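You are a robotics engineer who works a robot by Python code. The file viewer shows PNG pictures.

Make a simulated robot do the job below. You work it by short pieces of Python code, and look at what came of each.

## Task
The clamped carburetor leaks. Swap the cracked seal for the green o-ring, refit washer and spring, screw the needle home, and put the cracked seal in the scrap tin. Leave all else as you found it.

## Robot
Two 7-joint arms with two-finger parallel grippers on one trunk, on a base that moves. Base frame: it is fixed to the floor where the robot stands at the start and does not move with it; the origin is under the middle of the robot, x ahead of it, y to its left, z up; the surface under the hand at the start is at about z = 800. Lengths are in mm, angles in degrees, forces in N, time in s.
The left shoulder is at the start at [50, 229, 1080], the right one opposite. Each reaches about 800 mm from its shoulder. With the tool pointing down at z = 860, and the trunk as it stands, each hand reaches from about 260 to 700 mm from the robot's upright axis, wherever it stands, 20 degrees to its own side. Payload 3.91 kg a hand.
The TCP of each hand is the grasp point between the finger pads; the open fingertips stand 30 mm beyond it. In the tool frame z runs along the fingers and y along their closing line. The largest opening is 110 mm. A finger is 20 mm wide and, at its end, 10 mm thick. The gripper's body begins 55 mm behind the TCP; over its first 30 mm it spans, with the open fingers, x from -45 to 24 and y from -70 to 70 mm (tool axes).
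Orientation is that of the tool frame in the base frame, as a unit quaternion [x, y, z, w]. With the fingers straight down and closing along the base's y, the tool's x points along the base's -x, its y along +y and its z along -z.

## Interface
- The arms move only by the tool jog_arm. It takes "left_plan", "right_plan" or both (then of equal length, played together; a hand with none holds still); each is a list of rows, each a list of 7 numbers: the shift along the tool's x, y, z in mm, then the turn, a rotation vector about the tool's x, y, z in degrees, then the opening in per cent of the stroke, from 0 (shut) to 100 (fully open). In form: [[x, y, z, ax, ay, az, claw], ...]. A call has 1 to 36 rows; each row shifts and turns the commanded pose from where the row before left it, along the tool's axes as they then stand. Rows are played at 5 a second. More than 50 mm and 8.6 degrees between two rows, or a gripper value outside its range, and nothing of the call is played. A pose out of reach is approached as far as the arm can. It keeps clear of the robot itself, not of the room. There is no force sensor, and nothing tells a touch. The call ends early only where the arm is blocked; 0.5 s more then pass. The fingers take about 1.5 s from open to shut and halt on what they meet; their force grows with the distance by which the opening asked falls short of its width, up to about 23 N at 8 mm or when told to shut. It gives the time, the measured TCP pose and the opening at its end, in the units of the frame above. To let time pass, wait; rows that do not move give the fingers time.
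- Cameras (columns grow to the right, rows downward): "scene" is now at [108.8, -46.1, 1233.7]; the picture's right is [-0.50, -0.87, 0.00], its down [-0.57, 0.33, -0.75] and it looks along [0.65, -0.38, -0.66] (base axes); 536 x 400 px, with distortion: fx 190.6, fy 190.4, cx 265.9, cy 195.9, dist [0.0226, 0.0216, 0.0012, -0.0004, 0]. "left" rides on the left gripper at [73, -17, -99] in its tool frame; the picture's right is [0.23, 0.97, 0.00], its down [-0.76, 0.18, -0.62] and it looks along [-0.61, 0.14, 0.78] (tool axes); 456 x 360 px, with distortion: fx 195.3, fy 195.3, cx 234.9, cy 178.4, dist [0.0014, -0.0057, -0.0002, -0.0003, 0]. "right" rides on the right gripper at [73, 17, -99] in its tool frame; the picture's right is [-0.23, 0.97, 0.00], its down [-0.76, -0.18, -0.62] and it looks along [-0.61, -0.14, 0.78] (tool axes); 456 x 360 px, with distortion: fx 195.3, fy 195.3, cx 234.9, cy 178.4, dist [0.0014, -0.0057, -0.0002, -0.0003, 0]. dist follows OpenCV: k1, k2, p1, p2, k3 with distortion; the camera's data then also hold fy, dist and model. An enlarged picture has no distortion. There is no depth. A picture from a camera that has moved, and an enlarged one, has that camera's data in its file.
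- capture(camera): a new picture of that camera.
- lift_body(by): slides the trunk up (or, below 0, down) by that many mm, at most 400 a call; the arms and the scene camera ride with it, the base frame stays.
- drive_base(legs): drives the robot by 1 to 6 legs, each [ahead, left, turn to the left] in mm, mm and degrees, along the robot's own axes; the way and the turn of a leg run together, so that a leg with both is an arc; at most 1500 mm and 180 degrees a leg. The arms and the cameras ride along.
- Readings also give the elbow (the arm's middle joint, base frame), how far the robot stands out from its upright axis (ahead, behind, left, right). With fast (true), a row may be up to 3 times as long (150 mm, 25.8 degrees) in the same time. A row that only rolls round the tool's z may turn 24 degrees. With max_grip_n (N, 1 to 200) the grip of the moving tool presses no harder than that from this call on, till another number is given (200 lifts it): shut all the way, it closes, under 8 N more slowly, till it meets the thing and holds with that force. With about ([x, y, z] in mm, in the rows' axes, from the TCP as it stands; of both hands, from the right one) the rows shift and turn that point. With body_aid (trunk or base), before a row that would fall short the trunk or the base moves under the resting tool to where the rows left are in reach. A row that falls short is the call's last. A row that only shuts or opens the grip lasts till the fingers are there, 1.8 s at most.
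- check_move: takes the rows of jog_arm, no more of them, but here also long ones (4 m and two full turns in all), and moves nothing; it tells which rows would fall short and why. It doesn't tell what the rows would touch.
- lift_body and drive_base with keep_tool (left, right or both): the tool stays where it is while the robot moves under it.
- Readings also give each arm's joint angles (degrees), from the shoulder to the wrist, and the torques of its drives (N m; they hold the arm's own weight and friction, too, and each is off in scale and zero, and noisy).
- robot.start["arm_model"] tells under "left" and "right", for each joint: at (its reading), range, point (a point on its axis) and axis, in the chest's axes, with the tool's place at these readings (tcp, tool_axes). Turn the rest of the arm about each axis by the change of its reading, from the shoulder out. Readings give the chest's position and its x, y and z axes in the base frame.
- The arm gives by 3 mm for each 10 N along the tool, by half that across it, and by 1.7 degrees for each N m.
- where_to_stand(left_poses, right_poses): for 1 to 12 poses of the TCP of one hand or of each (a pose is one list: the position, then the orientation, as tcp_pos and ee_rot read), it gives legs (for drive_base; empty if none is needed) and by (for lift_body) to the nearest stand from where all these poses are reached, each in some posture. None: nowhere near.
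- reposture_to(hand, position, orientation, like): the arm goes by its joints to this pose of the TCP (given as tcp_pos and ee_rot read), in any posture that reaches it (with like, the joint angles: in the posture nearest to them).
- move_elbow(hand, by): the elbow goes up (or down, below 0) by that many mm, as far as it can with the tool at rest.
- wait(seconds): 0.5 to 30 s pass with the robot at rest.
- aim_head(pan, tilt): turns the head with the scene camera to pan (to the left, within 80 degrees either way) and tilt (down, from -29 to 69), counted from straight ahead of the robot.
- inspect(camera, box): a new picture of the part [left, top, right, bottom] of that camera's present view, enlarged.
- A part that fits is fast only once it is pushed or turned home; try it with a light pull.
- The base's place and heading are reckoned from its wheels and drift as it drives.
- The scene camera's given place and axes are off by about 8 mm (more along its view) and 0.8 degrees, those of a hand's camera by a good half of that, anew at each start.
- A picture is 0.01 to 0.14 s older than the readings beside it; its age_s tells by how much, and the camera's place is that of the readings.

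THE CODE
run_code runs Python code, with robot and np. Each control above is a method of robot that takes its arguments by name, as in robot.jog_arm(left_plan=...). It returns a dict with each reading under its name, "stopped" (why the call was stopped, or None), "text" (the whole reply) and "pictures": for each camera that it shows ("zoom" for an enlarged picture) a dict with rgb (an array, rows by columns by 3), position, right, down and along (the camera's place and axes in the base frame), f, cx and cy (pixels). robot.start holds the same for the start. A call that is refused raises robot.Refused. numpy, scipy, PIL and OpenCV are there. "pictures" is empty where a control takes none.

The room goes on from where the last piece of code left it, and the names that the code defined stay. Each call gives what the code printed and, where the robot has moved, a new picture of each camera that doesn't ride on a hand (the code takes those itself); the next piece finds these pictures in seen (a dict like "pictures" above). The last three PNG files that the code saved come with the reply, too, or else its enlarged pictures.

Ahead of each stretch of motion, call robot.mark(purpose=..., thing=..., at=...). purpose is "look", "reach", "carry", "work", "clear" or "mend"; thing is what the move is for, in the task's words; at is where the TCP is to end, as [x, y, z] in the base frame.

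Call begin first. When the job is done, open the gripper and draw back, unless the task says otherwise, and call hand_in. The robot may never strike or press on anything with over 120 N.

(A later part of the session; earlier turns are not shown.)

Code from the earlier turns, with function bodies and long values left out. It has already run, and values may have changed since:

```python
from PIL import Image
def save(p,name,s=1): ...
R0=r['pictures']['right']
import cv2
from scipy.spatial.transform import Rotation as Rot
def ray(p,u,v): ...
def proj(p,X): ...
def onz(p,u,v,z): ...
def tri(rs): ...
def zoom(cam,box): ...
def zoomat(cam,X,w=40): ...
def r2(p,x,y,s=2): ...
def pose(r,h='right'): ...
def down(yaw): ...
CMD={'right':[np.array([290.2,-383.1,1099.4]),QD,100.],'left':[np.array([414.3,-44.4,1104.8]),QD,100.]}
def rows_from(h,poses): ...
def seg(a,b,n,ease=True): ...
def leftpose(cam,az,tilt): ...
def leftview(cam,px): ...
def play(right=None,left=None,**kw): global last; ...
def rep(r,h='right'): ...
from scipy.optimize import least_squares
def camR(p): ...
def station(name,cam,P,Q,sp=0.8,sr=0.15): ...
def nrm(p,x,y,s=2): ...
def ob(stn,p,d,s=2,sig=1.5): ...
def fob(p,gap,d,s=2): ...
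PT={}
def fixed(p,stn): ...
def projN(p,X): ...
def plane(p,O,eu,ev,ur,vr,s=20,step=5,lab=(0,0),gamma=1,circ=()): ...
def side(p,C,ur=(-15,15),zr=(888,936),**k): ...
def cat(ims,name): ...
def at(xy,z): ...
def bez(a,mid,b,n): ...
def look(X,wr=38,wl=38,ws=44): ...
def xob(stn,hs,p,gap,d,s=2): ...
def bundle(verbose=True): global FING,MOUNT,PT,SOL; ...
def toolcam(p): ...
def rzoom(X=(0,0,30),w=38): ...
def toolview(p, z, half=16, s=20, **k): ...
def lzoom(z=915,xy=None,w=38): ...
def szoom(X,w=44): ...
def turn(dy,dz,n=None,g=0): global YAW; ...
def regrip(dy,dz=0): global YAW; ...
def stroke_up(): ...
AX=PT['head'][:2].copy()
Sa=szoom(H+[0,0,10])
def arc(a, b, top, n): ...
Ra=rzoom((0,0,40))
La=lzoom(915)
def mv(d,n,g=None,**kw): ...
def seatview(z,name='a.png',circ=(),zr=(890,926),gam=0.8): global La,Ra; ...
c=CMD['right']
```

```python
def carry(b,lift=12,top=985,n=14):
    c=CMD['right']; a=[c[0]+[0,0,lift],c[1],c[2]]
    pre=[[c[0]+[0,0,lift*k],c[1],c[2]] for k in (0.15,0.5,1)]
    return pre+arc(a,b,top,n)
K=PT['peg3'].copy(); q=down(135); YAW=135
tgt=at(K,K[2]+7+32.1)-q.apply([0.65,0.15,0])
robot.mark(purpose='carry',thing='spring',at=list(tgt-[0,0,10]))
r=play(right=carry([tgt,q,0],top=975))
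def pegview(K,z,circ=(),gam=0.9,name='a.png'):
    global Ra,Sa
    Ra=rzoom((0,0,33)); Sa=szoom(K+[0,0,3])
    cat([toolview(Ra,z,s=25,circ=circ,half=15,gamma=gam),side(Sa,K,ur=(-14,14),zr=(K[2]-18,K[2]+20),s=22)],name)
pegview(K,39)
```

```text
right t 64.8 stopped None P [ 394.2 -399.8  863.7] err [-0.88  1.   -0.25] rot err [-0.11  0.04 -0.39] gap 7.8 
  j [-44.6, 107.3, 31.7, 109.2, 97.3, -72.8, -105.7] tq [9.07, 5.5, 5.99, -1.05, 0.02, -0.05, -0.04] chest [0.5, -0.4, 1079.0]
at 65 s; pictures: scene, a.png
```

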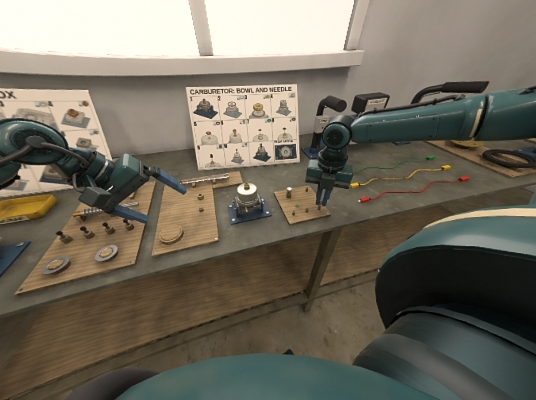

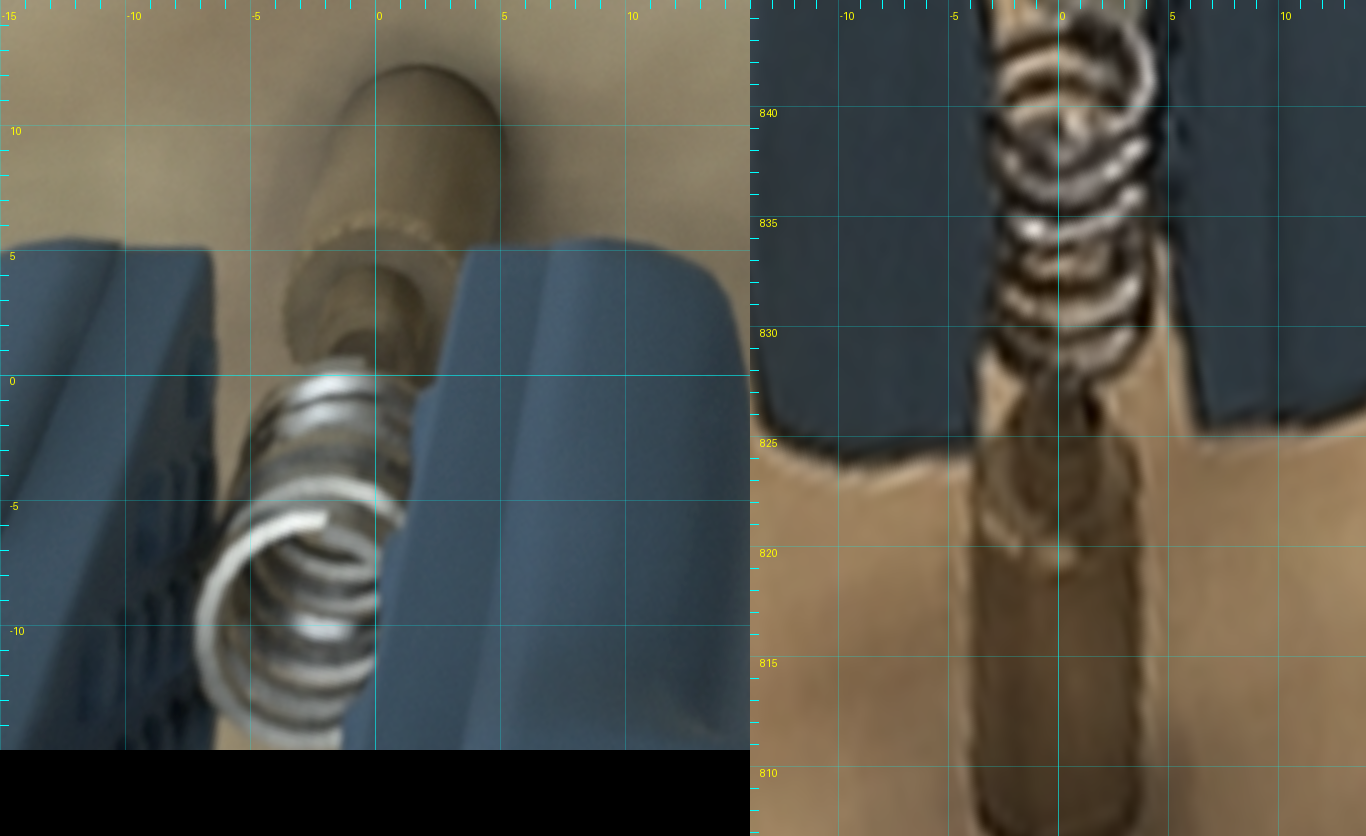

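```python
def worldcam(p,P,Q):
    q=dict(p); m=MOUNT['right']; q['position']=P+Q.apply(m[0]); M=(Q*m[1]).as_matrix(); q['right'],q['down'],q['along']=M[:,0],M[:,1],M[:,2]; return q
def patch(p,C,half=8,s=12):
    us=np.arange(-half,half,1/s); X=np.array(C,float)+us[None,:,None]*np.array([1.,0,0])+us[:,None,None]*np.array([0,1.,0])
    m=projN(p,X).astype(np.float32); return cv2.remap(p['rgb'],m[...,0],m[...,1],cv2.INTER_LINEAR,borderMode=cv2.BORDER_CONSTANT),us
def blob(a,kind):
    a=a.astype(float); R_,G_,B_=a[...,0],a[...,1],a[...,2]; T=a.sum(-1)+1
    if kind=='oring': m=(G_-R_)/T>0.035; m&=(G_-B_)/T>0.02
    else:
        w=(R_-B_)/T; bg=np.percentile(w,70); m=(w<bg*0.4)&(T>30)
    m=cv2.morphologyEx(m.astype(np.uint8),cv2.MORPH_OPEN,np.ones((3,3)))
    cs,_=cv2.findContours(m,cv2.RETR_EXTERNAL,cv2.CHAIN_APPROX_NONE)
    out=[]
    for c_ in cs:
        if len(c_)<40: continue
        c_=c_[:,0].astype(float); A=np.c_[2*c_,np.ones(len(c_))]; x=np.linalg.lstsq(A,(c_**2).sum(1),rcond=None)[0]
        rad=np.sqrt(x[2]+x[0]**2+x[1]**2); out.append((np.std(np.linalg.norm(c_-x[:2],axis=1)),x[:2],rad))
    return min(out,key=lambda o:o[0]) if out else None
def locate(names=('scrNL','scrNR','scrFL','scrFR','oring'),extra=(),show=None):
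    P0,Q0=CMD['right'][0].copy(),CMD['right'][1]; obs=list(extra); ims=[]
    for k in names:
        w=worldcam(R0,P0,Q0)
        if (PT[k]-w['position'])@w['along']<10: continue
        u,v=proj(w,PT[k])
        if not(3<u<453 and 3<v<235): continue
        l=np.clip(u-38,0,380); t=np.clip(v-30,0,300)
        z=worldcam(zoom('right',[l,t,l+76,t+60]),P0,Q0); a,us=patch(z,PT[k],half=9); b=blob(a,k); ims.append(Image.fromarray(a))
        if b is None or b[0]>2.0 or abs(b[2]/12-(5.5 if k=='oring' else 3))>0.6: print(k,'no',None if b is None else (round(b[0],1),round(b[2]/12,2))); continue
        X=PT[k]+[us[0]+b[1][0]/12,us[0]+b[1][1]/12,0]; d=X-z['position']
        obs.append((PT[k],np.array([d@z['right'],d@z['down']])/(d@z['along']),k))
    def res(x):
        w=worldcam(R0,P0+x[:3],Rot.from_rotvec(np.radians(x[3:]))*Q0); e=[]
        for X,n,_ in obs:
            d=X-w['position']; e+=list((np.array([d@w['right'],d@w['down']])/(d@w['along'])-n)/6e-4)
        return np.r_[e,x[:3]/1.5,x[3:]/0.2]
    o=least_squares(res,np.zeros(6)); cov=np.linalg.inv(o.jac.T@o.jac)
    print('locate',[k for *_,k in obs],'dx',o.x,'sd',np.sqrt(np.diag(cov))[:3],'res',o.fun[:-6])
    if show and ims: cat(ims,show)
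    return P0+o.x[:3],Rot.from_rotvec(np.radians(o.x[3:]))*Q0
P,Q=locate(show='b.png'); print('peg in tool',Q.inv().apply(K-P))
Rf=robot.capture(camera='right')['pictures']['right']; save(Rf,'c.png',2)
```

```text
locate ['scrNL', 'scrNR', 'scrFL', 'oring'] dx [-0.5   0.02 -0.12 -0.02  0.11 -0.35] sd [0.2  0.14 0.27] res [-0.74 -0.06  0.2   0.13  0.05 -0.04  0.35 -0.04]
peg in tool [ 1.06 -0.25 38.98]
at 65 s; pictures: b.png, c.png
```

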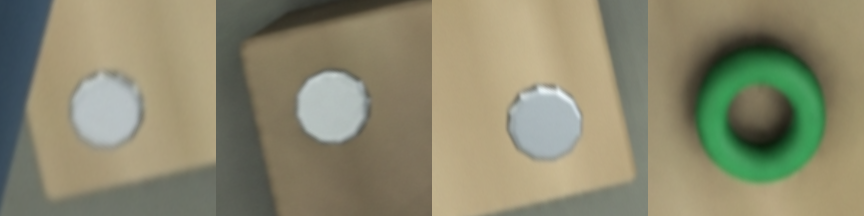

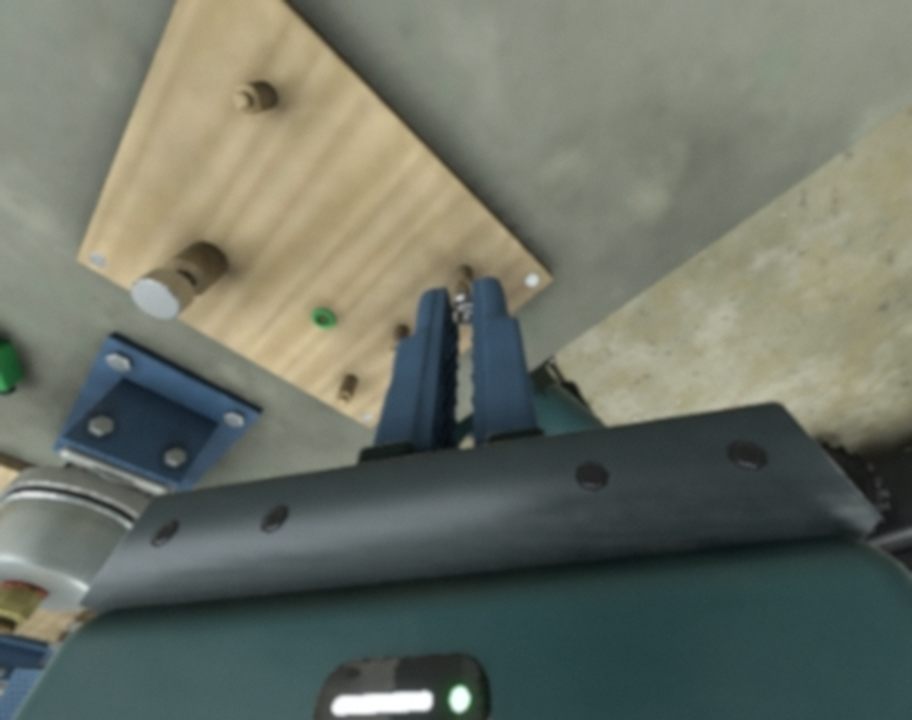

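```python
r=mv([0.4,-0.4,6],4)
P,Q=locate(); kt=Q.inv().apply(K-P); print('peg in tool',kt)
pegview(K,kt[2]+3,circ=[(kt+[0,0,3],3.9),((0.65,0.15,32.1),4.2)])
```

```text
right t 65.8 stopped None P [ 394.2 -401.9  857.8] err [-1.45 -1.1  -0.15] rot err [-0.   -0.   -0.43] gap 7.8 
  j [-45.3, 107.4, 31.4, 109.2, 97.0, -71.8, -105.6] tq [7.71, 6.06, 5.34, -0.5, 0.12, 0.06, -0.09] chest [0.6, -0.4, 1079.0]
locate ['scrNL', 'scrNR', 'scrFL', 'oring'] dx [-1.01 -0.09  0.32 -0.03  0.07 -0.4 ] sd [0.19 0.13 0.27] res [-0.7  -0.14  0.15  0.19 -0.05 -0.06  0.49 -0.  ]
peg in tool [ 0.91 -0.28 33.42]
at 66 s; pictures: scene, a.png
```

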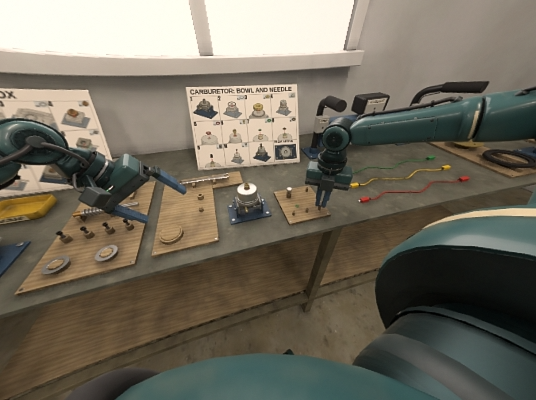

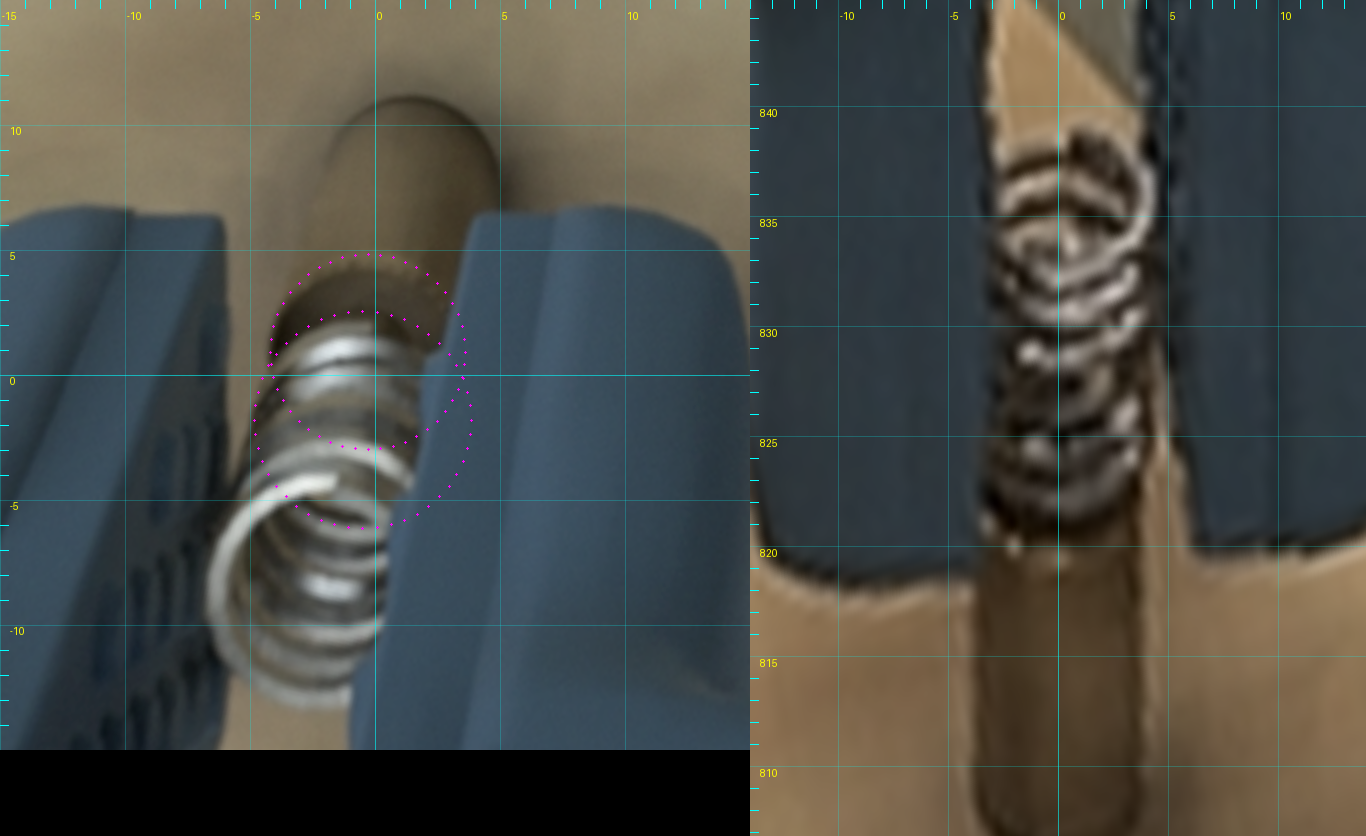

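```python
c=CMD['right']; a=[c[0]+c[1].apply([0.6,-0.4,1.0]),c[1],0]; b=[c[0]+c[1].apply([0.6,-0.4,4.2]),c[1],0]
r=play(right=[a]+seg(a,b,3))
P,Q=locate(); kt=Q.inv().apply(K-P); print('peg in tool',kt)
pegview(K,kt[2]+3,circ=[(kt+[0,0,3],3.9),((0.25,0.15,32.1),4.2)])
```

```text
right t 66.7 stopped None P [ 396.3 -400.7  854.4] err [-0.06  0.24  0.65] rot err [-0.11  0.04 -0.43] gap 7.8 
  j [-46.0, 107.9, 31.3, 108.8, 97.1, -71.1, -105.6] tq [7.97, 5.85, 5.23, -0.81, 0.0, 0.18, -0.08] chest [0.4, -0.3, 1079.0]
locate ['scrNL', 'scrNR', 'scrFL', 'oring'] dx [-0.52  0.29  1.81 -0.02  0.09 -0.43] sd [0.19 0.13 0.26] res [-0.66 -0.1   0.25  0.24 -0.01 -0.08  0.28 -0.01]
peg in tool [ 0.25  0.75 30.71]
at 67 s; pictures: scene, a.png
```

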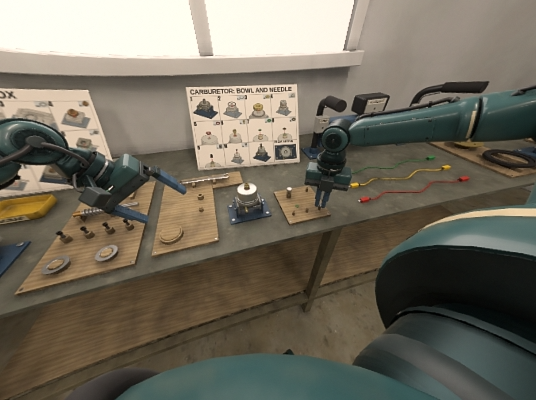

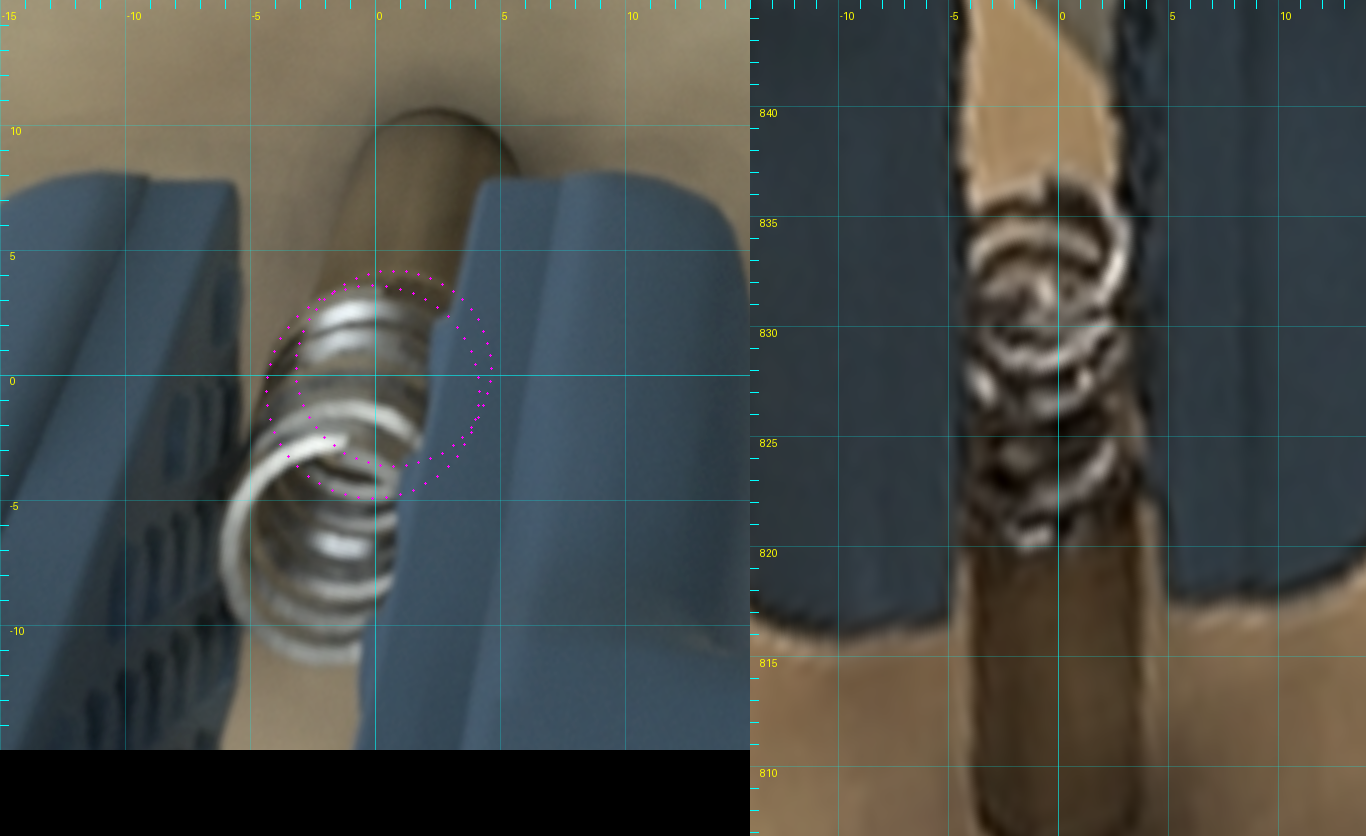

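```python
r=mv([0,0.4,1.0],2)
P,Q=locate(); kt=Q.inv().apply(K-P); print('peg in tool',kt)
pegview(K,kt[2]+3,circ=[(kt+[0,0,3],3.9),((0.25,0.15,32.1),4.2)])
```

```text
right t 67.3 stopped None P [ 396.1 -400.6  854.3] err [0.03 0.62 1.55] rot err [-0.15 -0.06 -0.43] gap 7.8 
  j [-45.8, 107.7, 31.3, 109.0, 96.8, -71.1, -105.5] tq [7.1, 5.11, 3.65, -0.25, 0.04, -0.35, -0.08] chest [0.5, -0.2, 1079.0]
locate ['scrNL', 'scrNR', 'scrFL', 'oring'] dx [-0.34  0.64  2.78 -0.07 -0.07 -0.41] sd [0.18 0.13 0.26] res [-0.62 -0.4   0.29  0.35 -0.16  0.06  0.36 -0.01]
peg in tool [ 0.29  0.76 30.68]
at 67 s; pictures: scene, a.png
```

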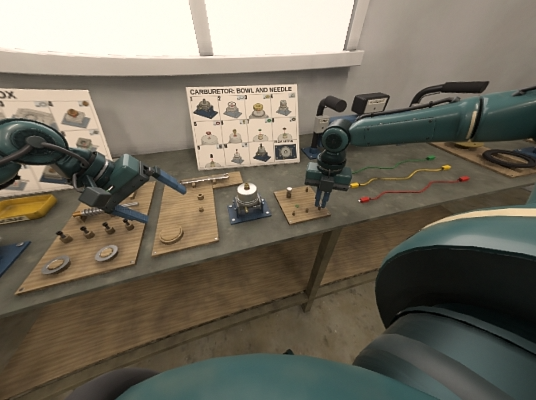

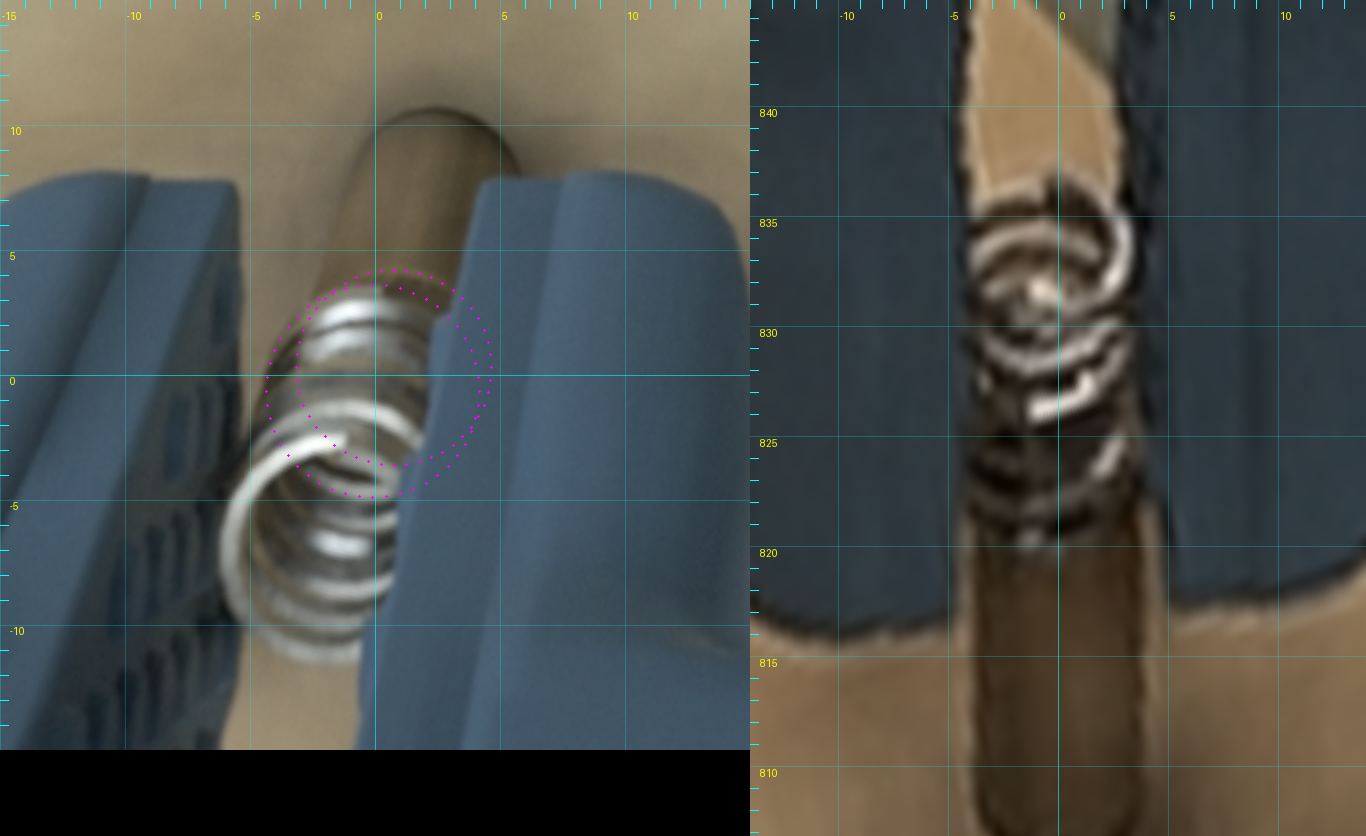

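```python
c=CMD['right']
robot.mark(purpose='clear',thing='spring',at=list(c[0]+[0,0,18]))
p1=[c[0]+[0,0,1.3],c[1],0]; p2=[p1[0],c[1],15]; p3=[c[0]+[0,0,18],c[1],15]
r=play(right=[p1,p2]+seg(p2,p3,3))
P,Q=locate(); kt=Q.inv().apply(K-P); print('peg in tool',kt)
pegview(K,kt[2]+3,circ=[(kt+[0,0,3],3.9),(kt+[0,0,-8],4.2)])
```

```text
right t 68.9 stopped None P [ 395.9 -400.1  870.6] err [-0.17  1.12 -0.15] rot err [-0.04 -0.11 -0.28] gap 16.9 
  j [-45.1, 106.3, 34.0, 109.4, 96.9, -74.6, -105.6] tq [8.72, 6.32, 5.94, -1.29, 0.07, 0.01, -0.11] chest [-0.1, 0.8, 1081.2]
scrNL no (np.float64(18.4), np.float64(8.68))
locate ['scrNR', 'scrFL', 'oring'] dx [-0.84  0.07  1.13 -0.02 -0.05 -0.33] sd [0.24 0.22 0.3 ] res [-0.23  0.48 -0.35 -0.06  0.66 -0.38]
peg in tool [ 0.25  0.03 47.03]
at 69 s; pictures: scene, a.png
```

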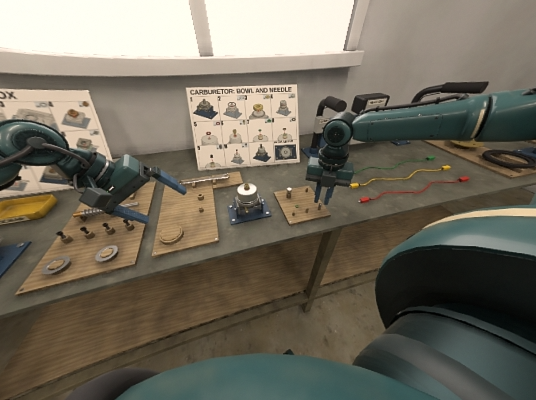

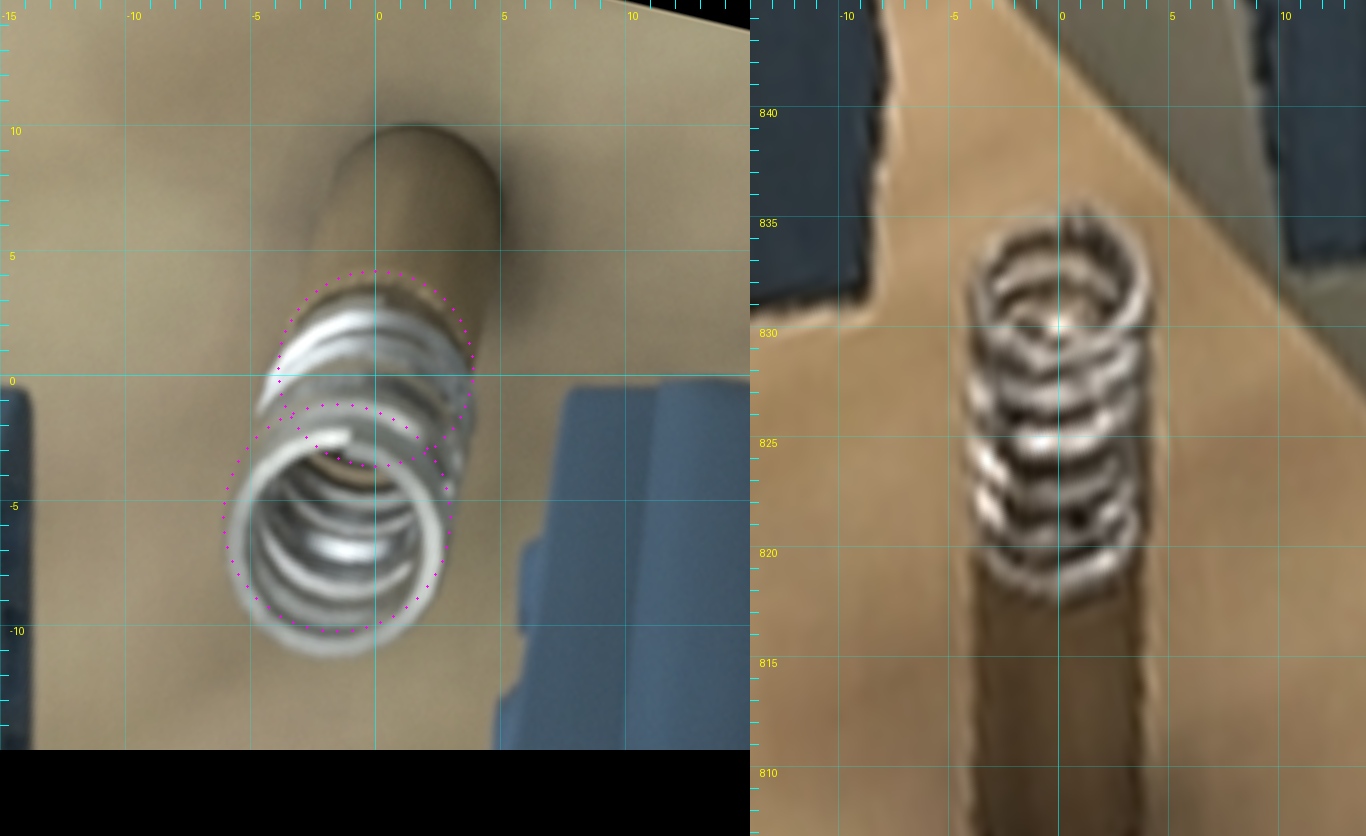

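```python
robot.mark(purpose='reach',thing='washer',at=list(at(AX,935.5)))
ps=arc(CMD['right'],[at(AX+[-0.3,0.3],943),down(102),15],995,15); YAW=102
r=play(right=ps)
seatview(36,zr=(890,921))
```

```text
right t 72.3 stopped None P [ 502.2 -209.1  944.7] err [0.25 0.88 1.7 ] rot err [-0.25  0.06 -0.39] gap 16.9 
  j [-54.6, 147.2, 47.1, 90.8, 120.6, -70.8, -60.2] tq [13.92, 1.29, 4.81, -3.24, -0.03, 0.15, -0.11] chest [-0.1, -1.0, 1078.9]
at 72 s; pictures: scene, a.png
```

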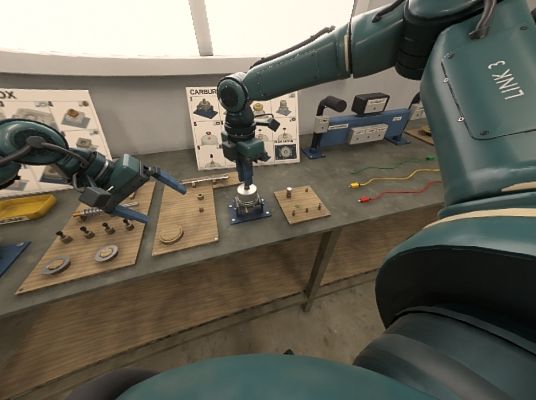

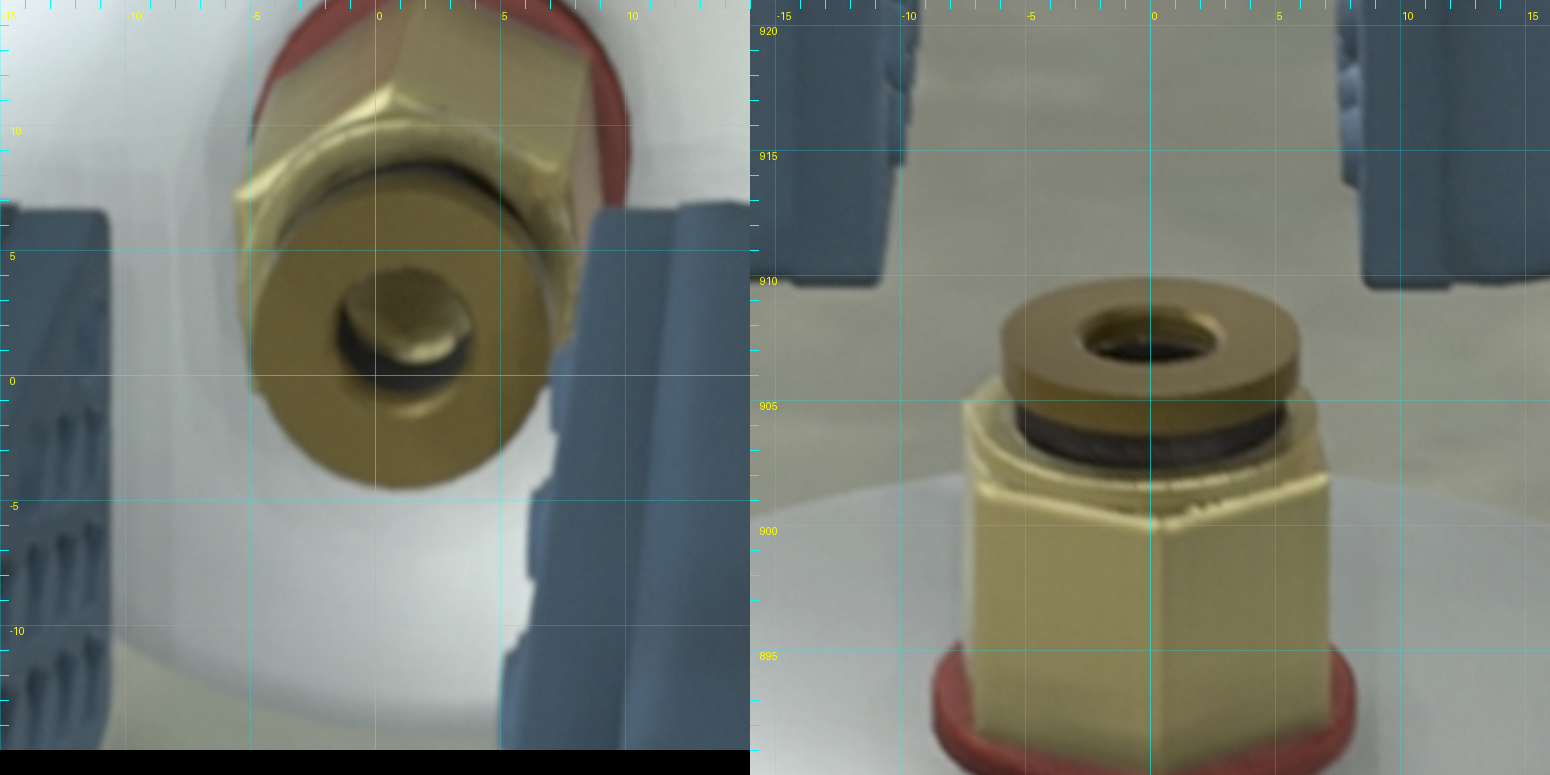

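```python
def solve(xv,yv,z0,zl,zref,name=''):
    # feature at (xv,yv) on tool plane z0, at height zref in the left view; near fingertip corner at zl in the left view
    e=0
    for _ in range(10):
        sl=(1017.2-zl)/276.5; zt=zl+(9.6+e)*sl; z=30+zt-zref
        cpos=MOUNT['right'][0]; X=cpos+(np.array([xv,yv,z0])-cpos)*(z-cpos[2])/(z0-cpos[2]); e=X[0]
    print(name,'in tool',X,'tip z',round(zt,2)); return X
solve(1.45,1.1,36,909.5,907.5)
r=mv([1.2,0.6,7.8],4,14)
seatview(28,zr=(890,921))
```

```text
in tool [ 1.31  1.07 36.25] tip z 913.75
right t 73.3 stopped None P [ 502.2 -210.   934.7] err [ 0.59  1.28 -0.5 ] rot err [-0.18  0.14 -0.39] gap 16.9 
  j [-55.3, 147.0, 46.6, 91.3, 119.9, -69.6, -59.9] tq [13.99, 1.51, 5.08, -2.98, -0.05, 0.03, -0.04] chest [-0.2, -0.9, 1078.9]
at 73 s; pictures: scene, a.png
```

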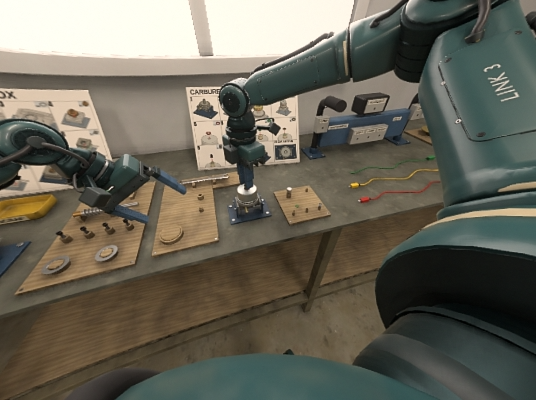

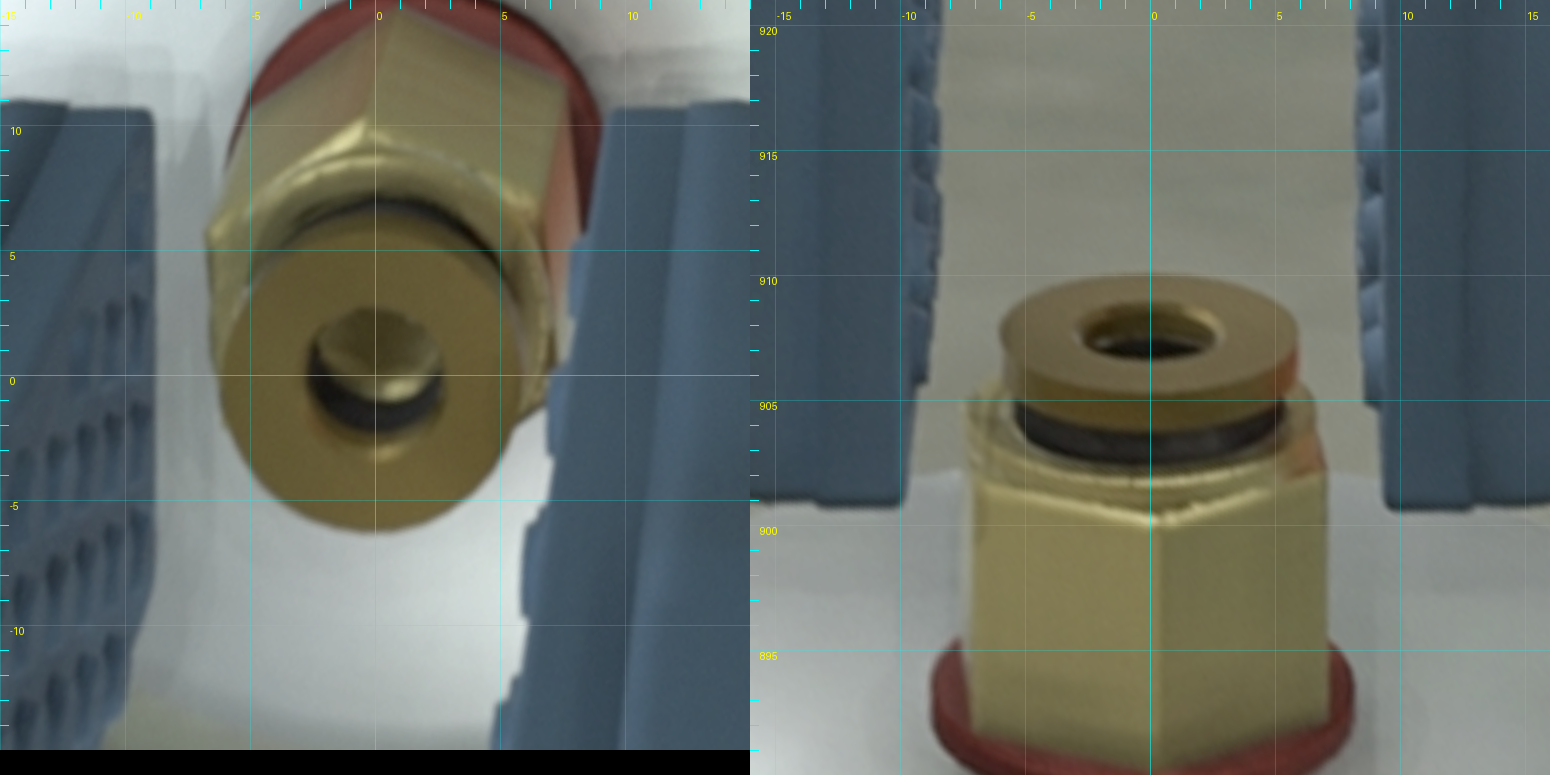

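```python
solve(-0.2,0,28,900.65,907.65)
c=CMD['right']
r=play(right=[[c[0],c[1],0]],max_grip_n=5)
seatview(27.2,zr=(890,921))
```

```text
in tool [ 0.29  0.13 27.17] tip z 904.82
right t 74.0 stopped None P [ 502.2 -209.9  934.9] err [ 0.59  1.38 -0.3 ] rot err [-0.18  0.14 -0.39] gap 11.1 
  j [-55.3, 147.0, 46.6, 91.4, 119.9, -69.6, -59.9] tq [14.84, 1.66, 5.13, -3.0, 0.06, -0.1, -0.08] chest [-0.2, -0.9, 1078.9]
at 74 s; pictures: scene, a.png
```

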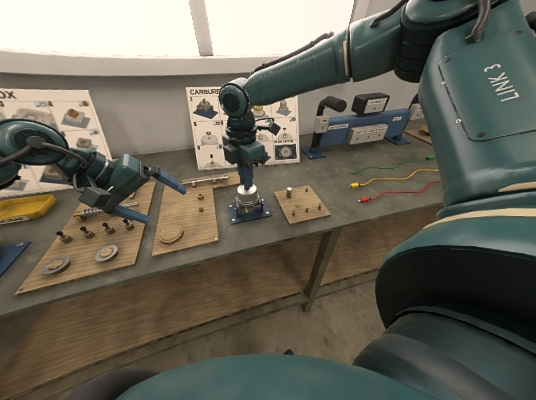

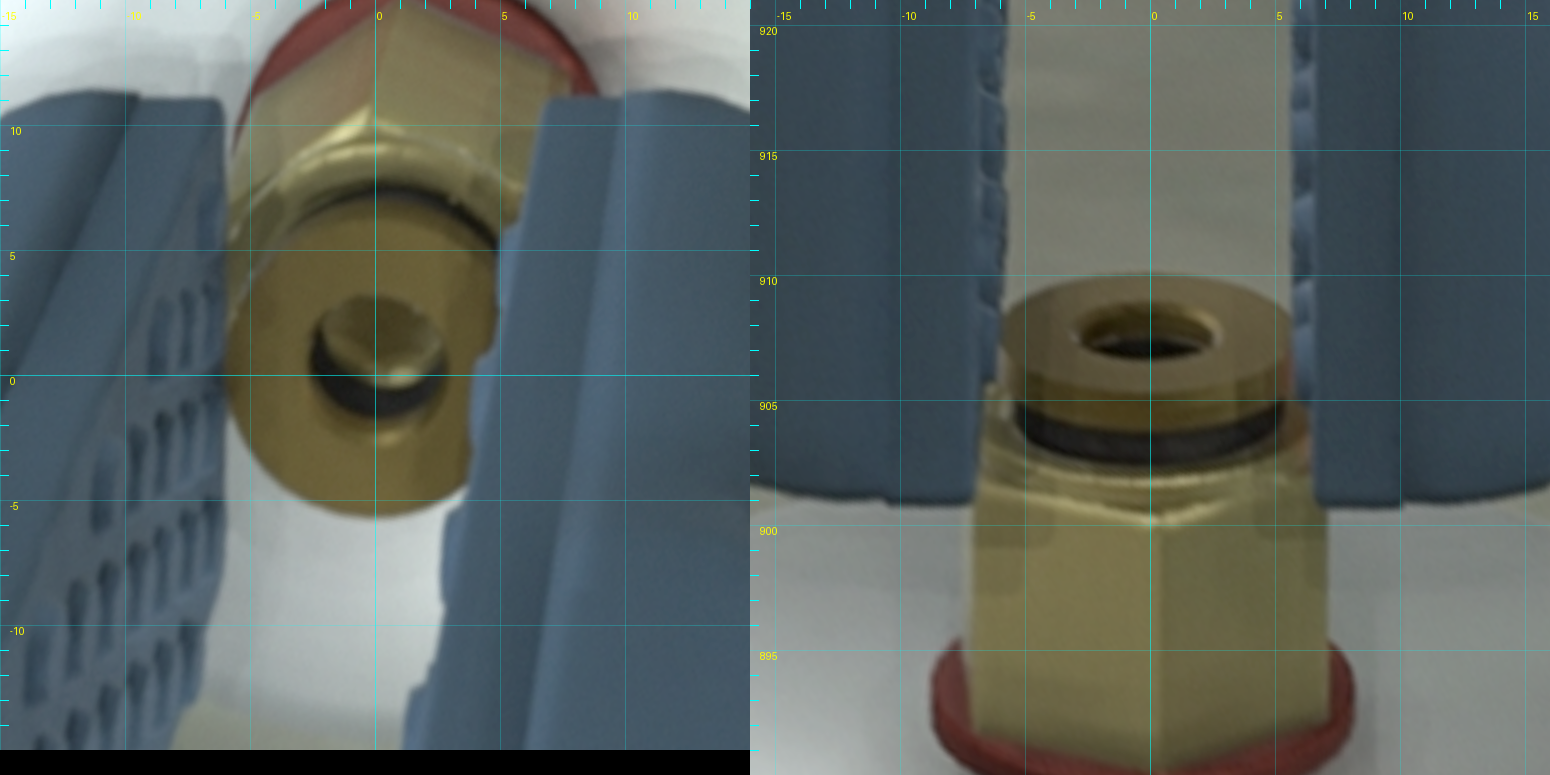

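```python
K=PT['peg2'].copy()
robot.mark(purpose='carry',thing='washer',at=list(at(K,851)))
r=mv([0,0,-9],4)
seatview(27.2,zr=(890,925))
```

```text
right t 75.3 stopped None P [ 502.7 -211.2  944.5] err [1.09 0.08 0.3 ] rot err [-0.18  0.14 -0.39] gap 11.0 
  j [-54.5, 146.8, 47.0, 90.9, 120.5, -70.8, -60.5] tq [14.81, 0.95, 5.42, -3.25, 0.05, 0.01, -0.11] chest [-0.2, -0.9, 1078.9]
at 75 s; pictures: scene, a.png
```

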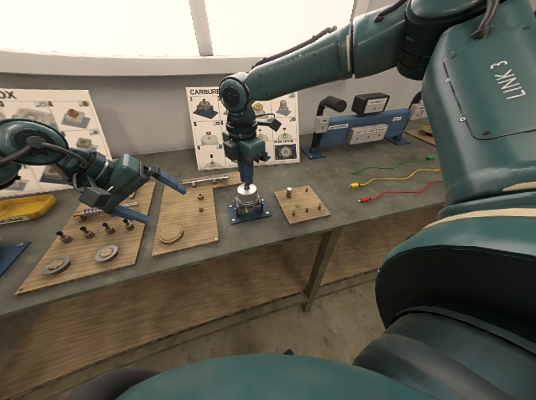

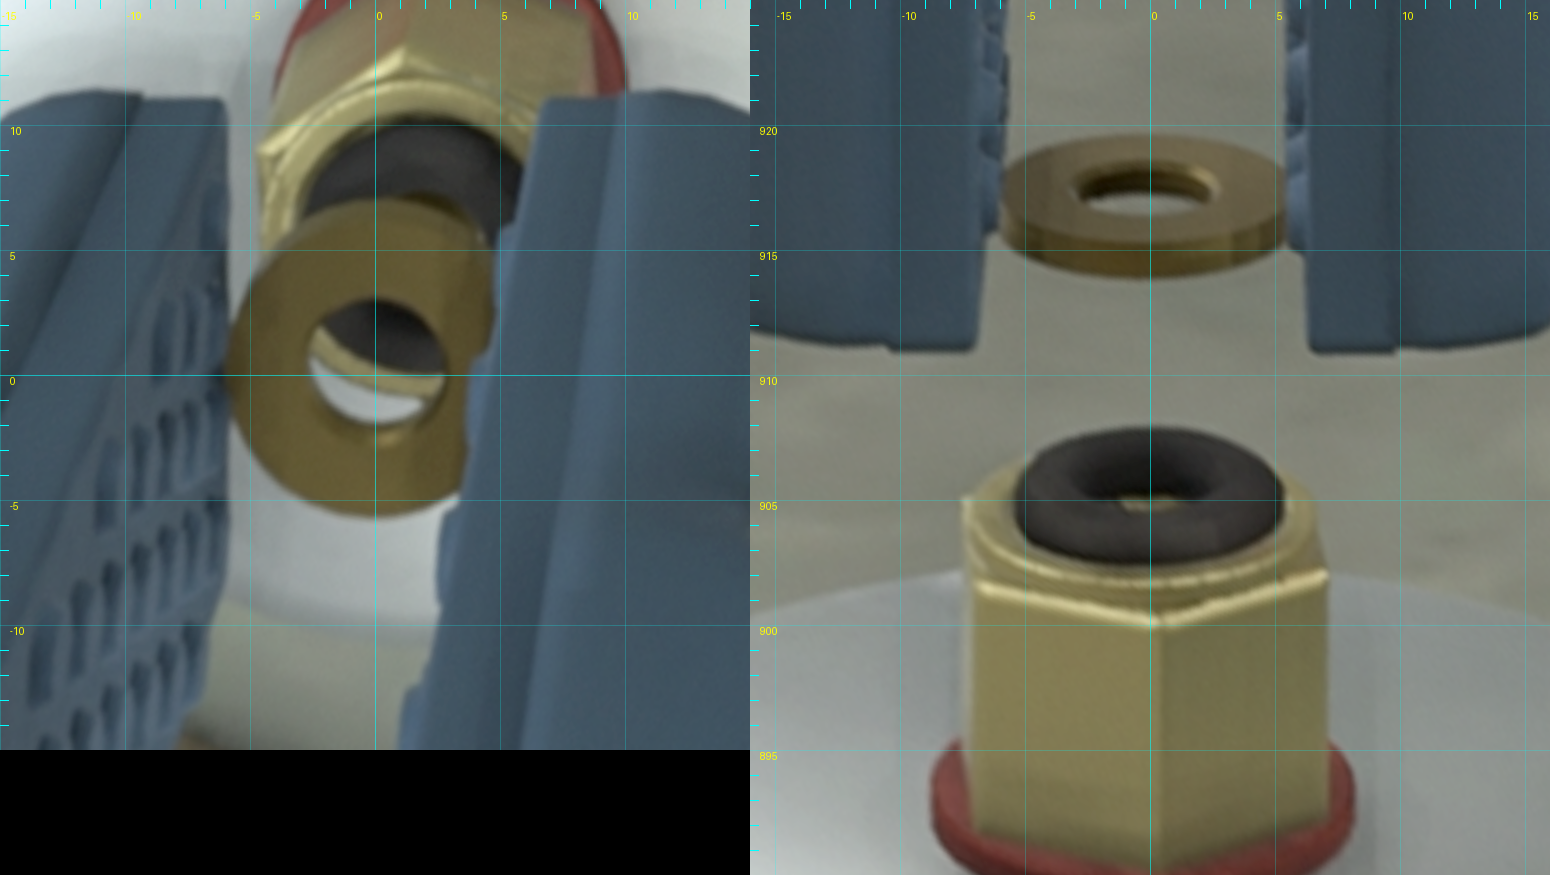

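```python
q=down(135); YAW=135; W=np.array([0.3,0.05,28.7])
tgt=at(K,K[2]+5.5)-q.apply(W)+[0.6,0,0]
r=play(right=arc(CMD['right'],[tgt,q,0],975,15))
P,Q=locate(); kt=Q.inv().apply(K-P); print('peg in tool',kt)
pegview(K,kt[2],circ=[(kt+[0,0,3],3.9),(kt,1.8),((0.3,0.05,27.2),6)])
```

```text
right t 78.6 stopped None P [ 405.1 -360.8  858. ] err [-0.55 -0.63 -1.06] rot err [ 0.09  0.21 -0.28] gap 11.0 
  j [-50.9, 113.7, 35.9, 110.6, 98.4, -69.0, -99.2] tq [9.88, 4.99, 5.61, -0.92, -0.08, 0.06, -0.04] chest [-1.2, 0.2, 1080.0]
scrNL no (np.float64(13.6), np.float64(10.34))
locate ['scrNR', 'scrFL', 'oring'] dx [-1.09 -0.87 -1.23 -0.08  0.13 -0.24] sd [0.16 0.17 0.17] res [ 0.04  0.26  0.05 -0.07 -0.04 -0.23]
peg in tool [ 0.05 -0.99 32.96]
at 79 s; pictures: scene, a.png
```

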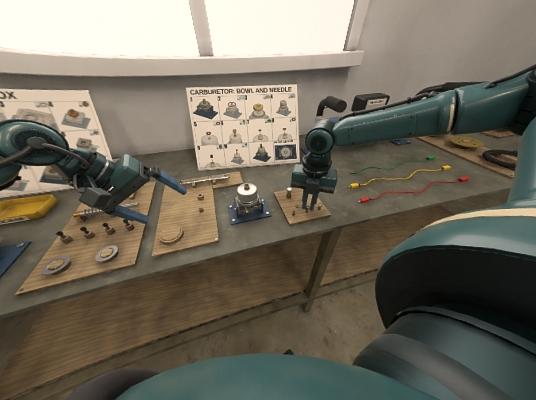

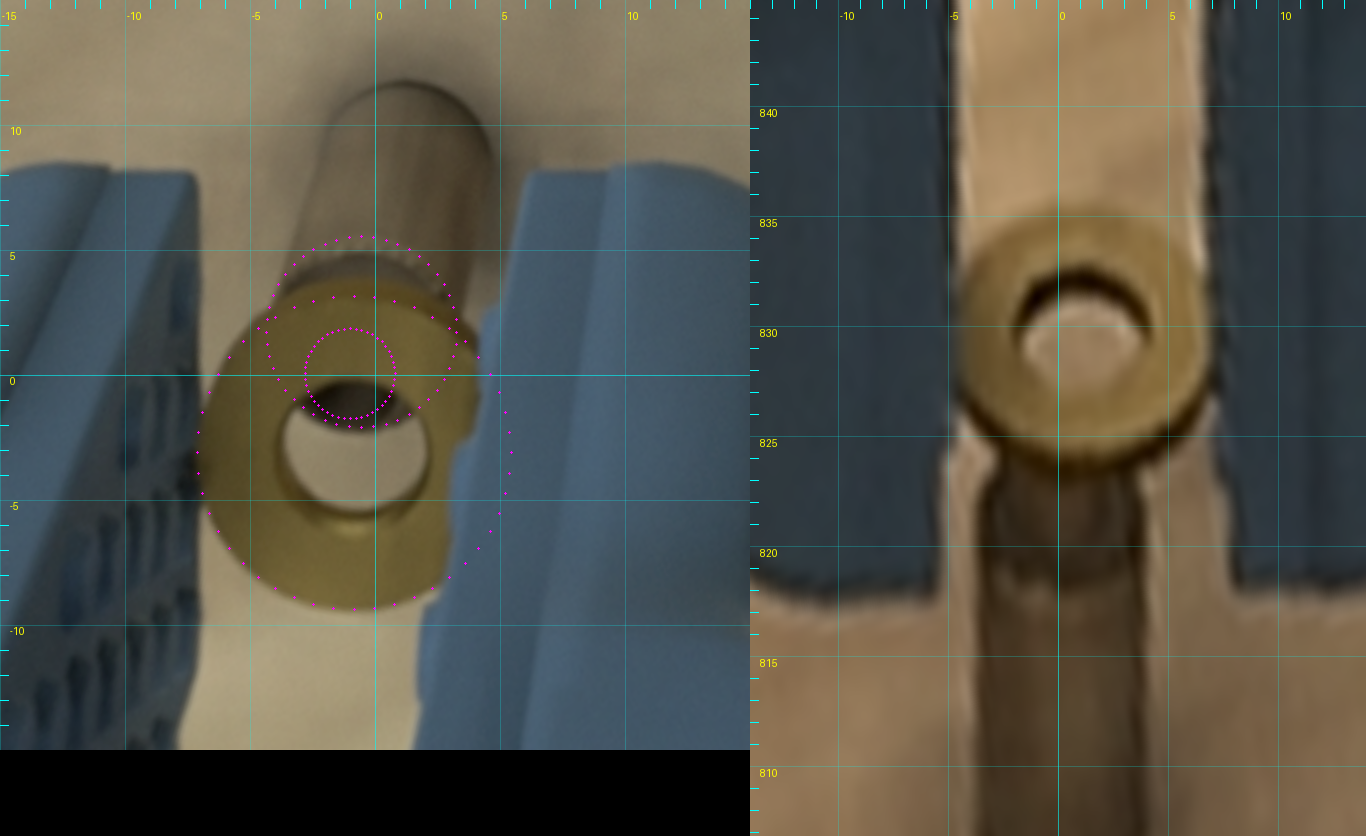

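```python
def pegcheck(circ):
    global kt
    P,Q=locate(); kt=Q.inv().apply(K-P); print('peg in tool',kt)
    pegview(K,kt[2],circ=[(kt+[0,0,3],3.9),(kt,1.8)]+circ)
r=mv([-0.25,-0.9,3.6],3)
pegcheck([((0.3,0.05,27.2),6)])
```

```text
right t 79.5 stopped None P [ 404.7 -360.9  854.9] err [-1.4  -1.55 -0.56] rot err [ 0.04  0.11 -0.28] gap 11.0 
  j [-51.4, 114.0, 35.8, 110.6, 98.2, -68.3, -98.9] tq [9.29, 4.23, 5.58, -0.78, -0.08, 0.07, 0.0] chest [-1.3, 0.3, 1080.0]
scrNL no (np.float64(13.6), np.float64(10.34))
locate ['scrNR', 'scrFL', 'oring'] dx [-1.25 -0.73 -0.82 -0.06  0.1  -0.29] sd [0.15 0.16 0.17] res [-0.03  0.23 -0.   -0.14  0.09 -0.1 ]
peg in tool [ 0.51 -0.08 29.78]
at 80 s; pictures: scene, a.png
```

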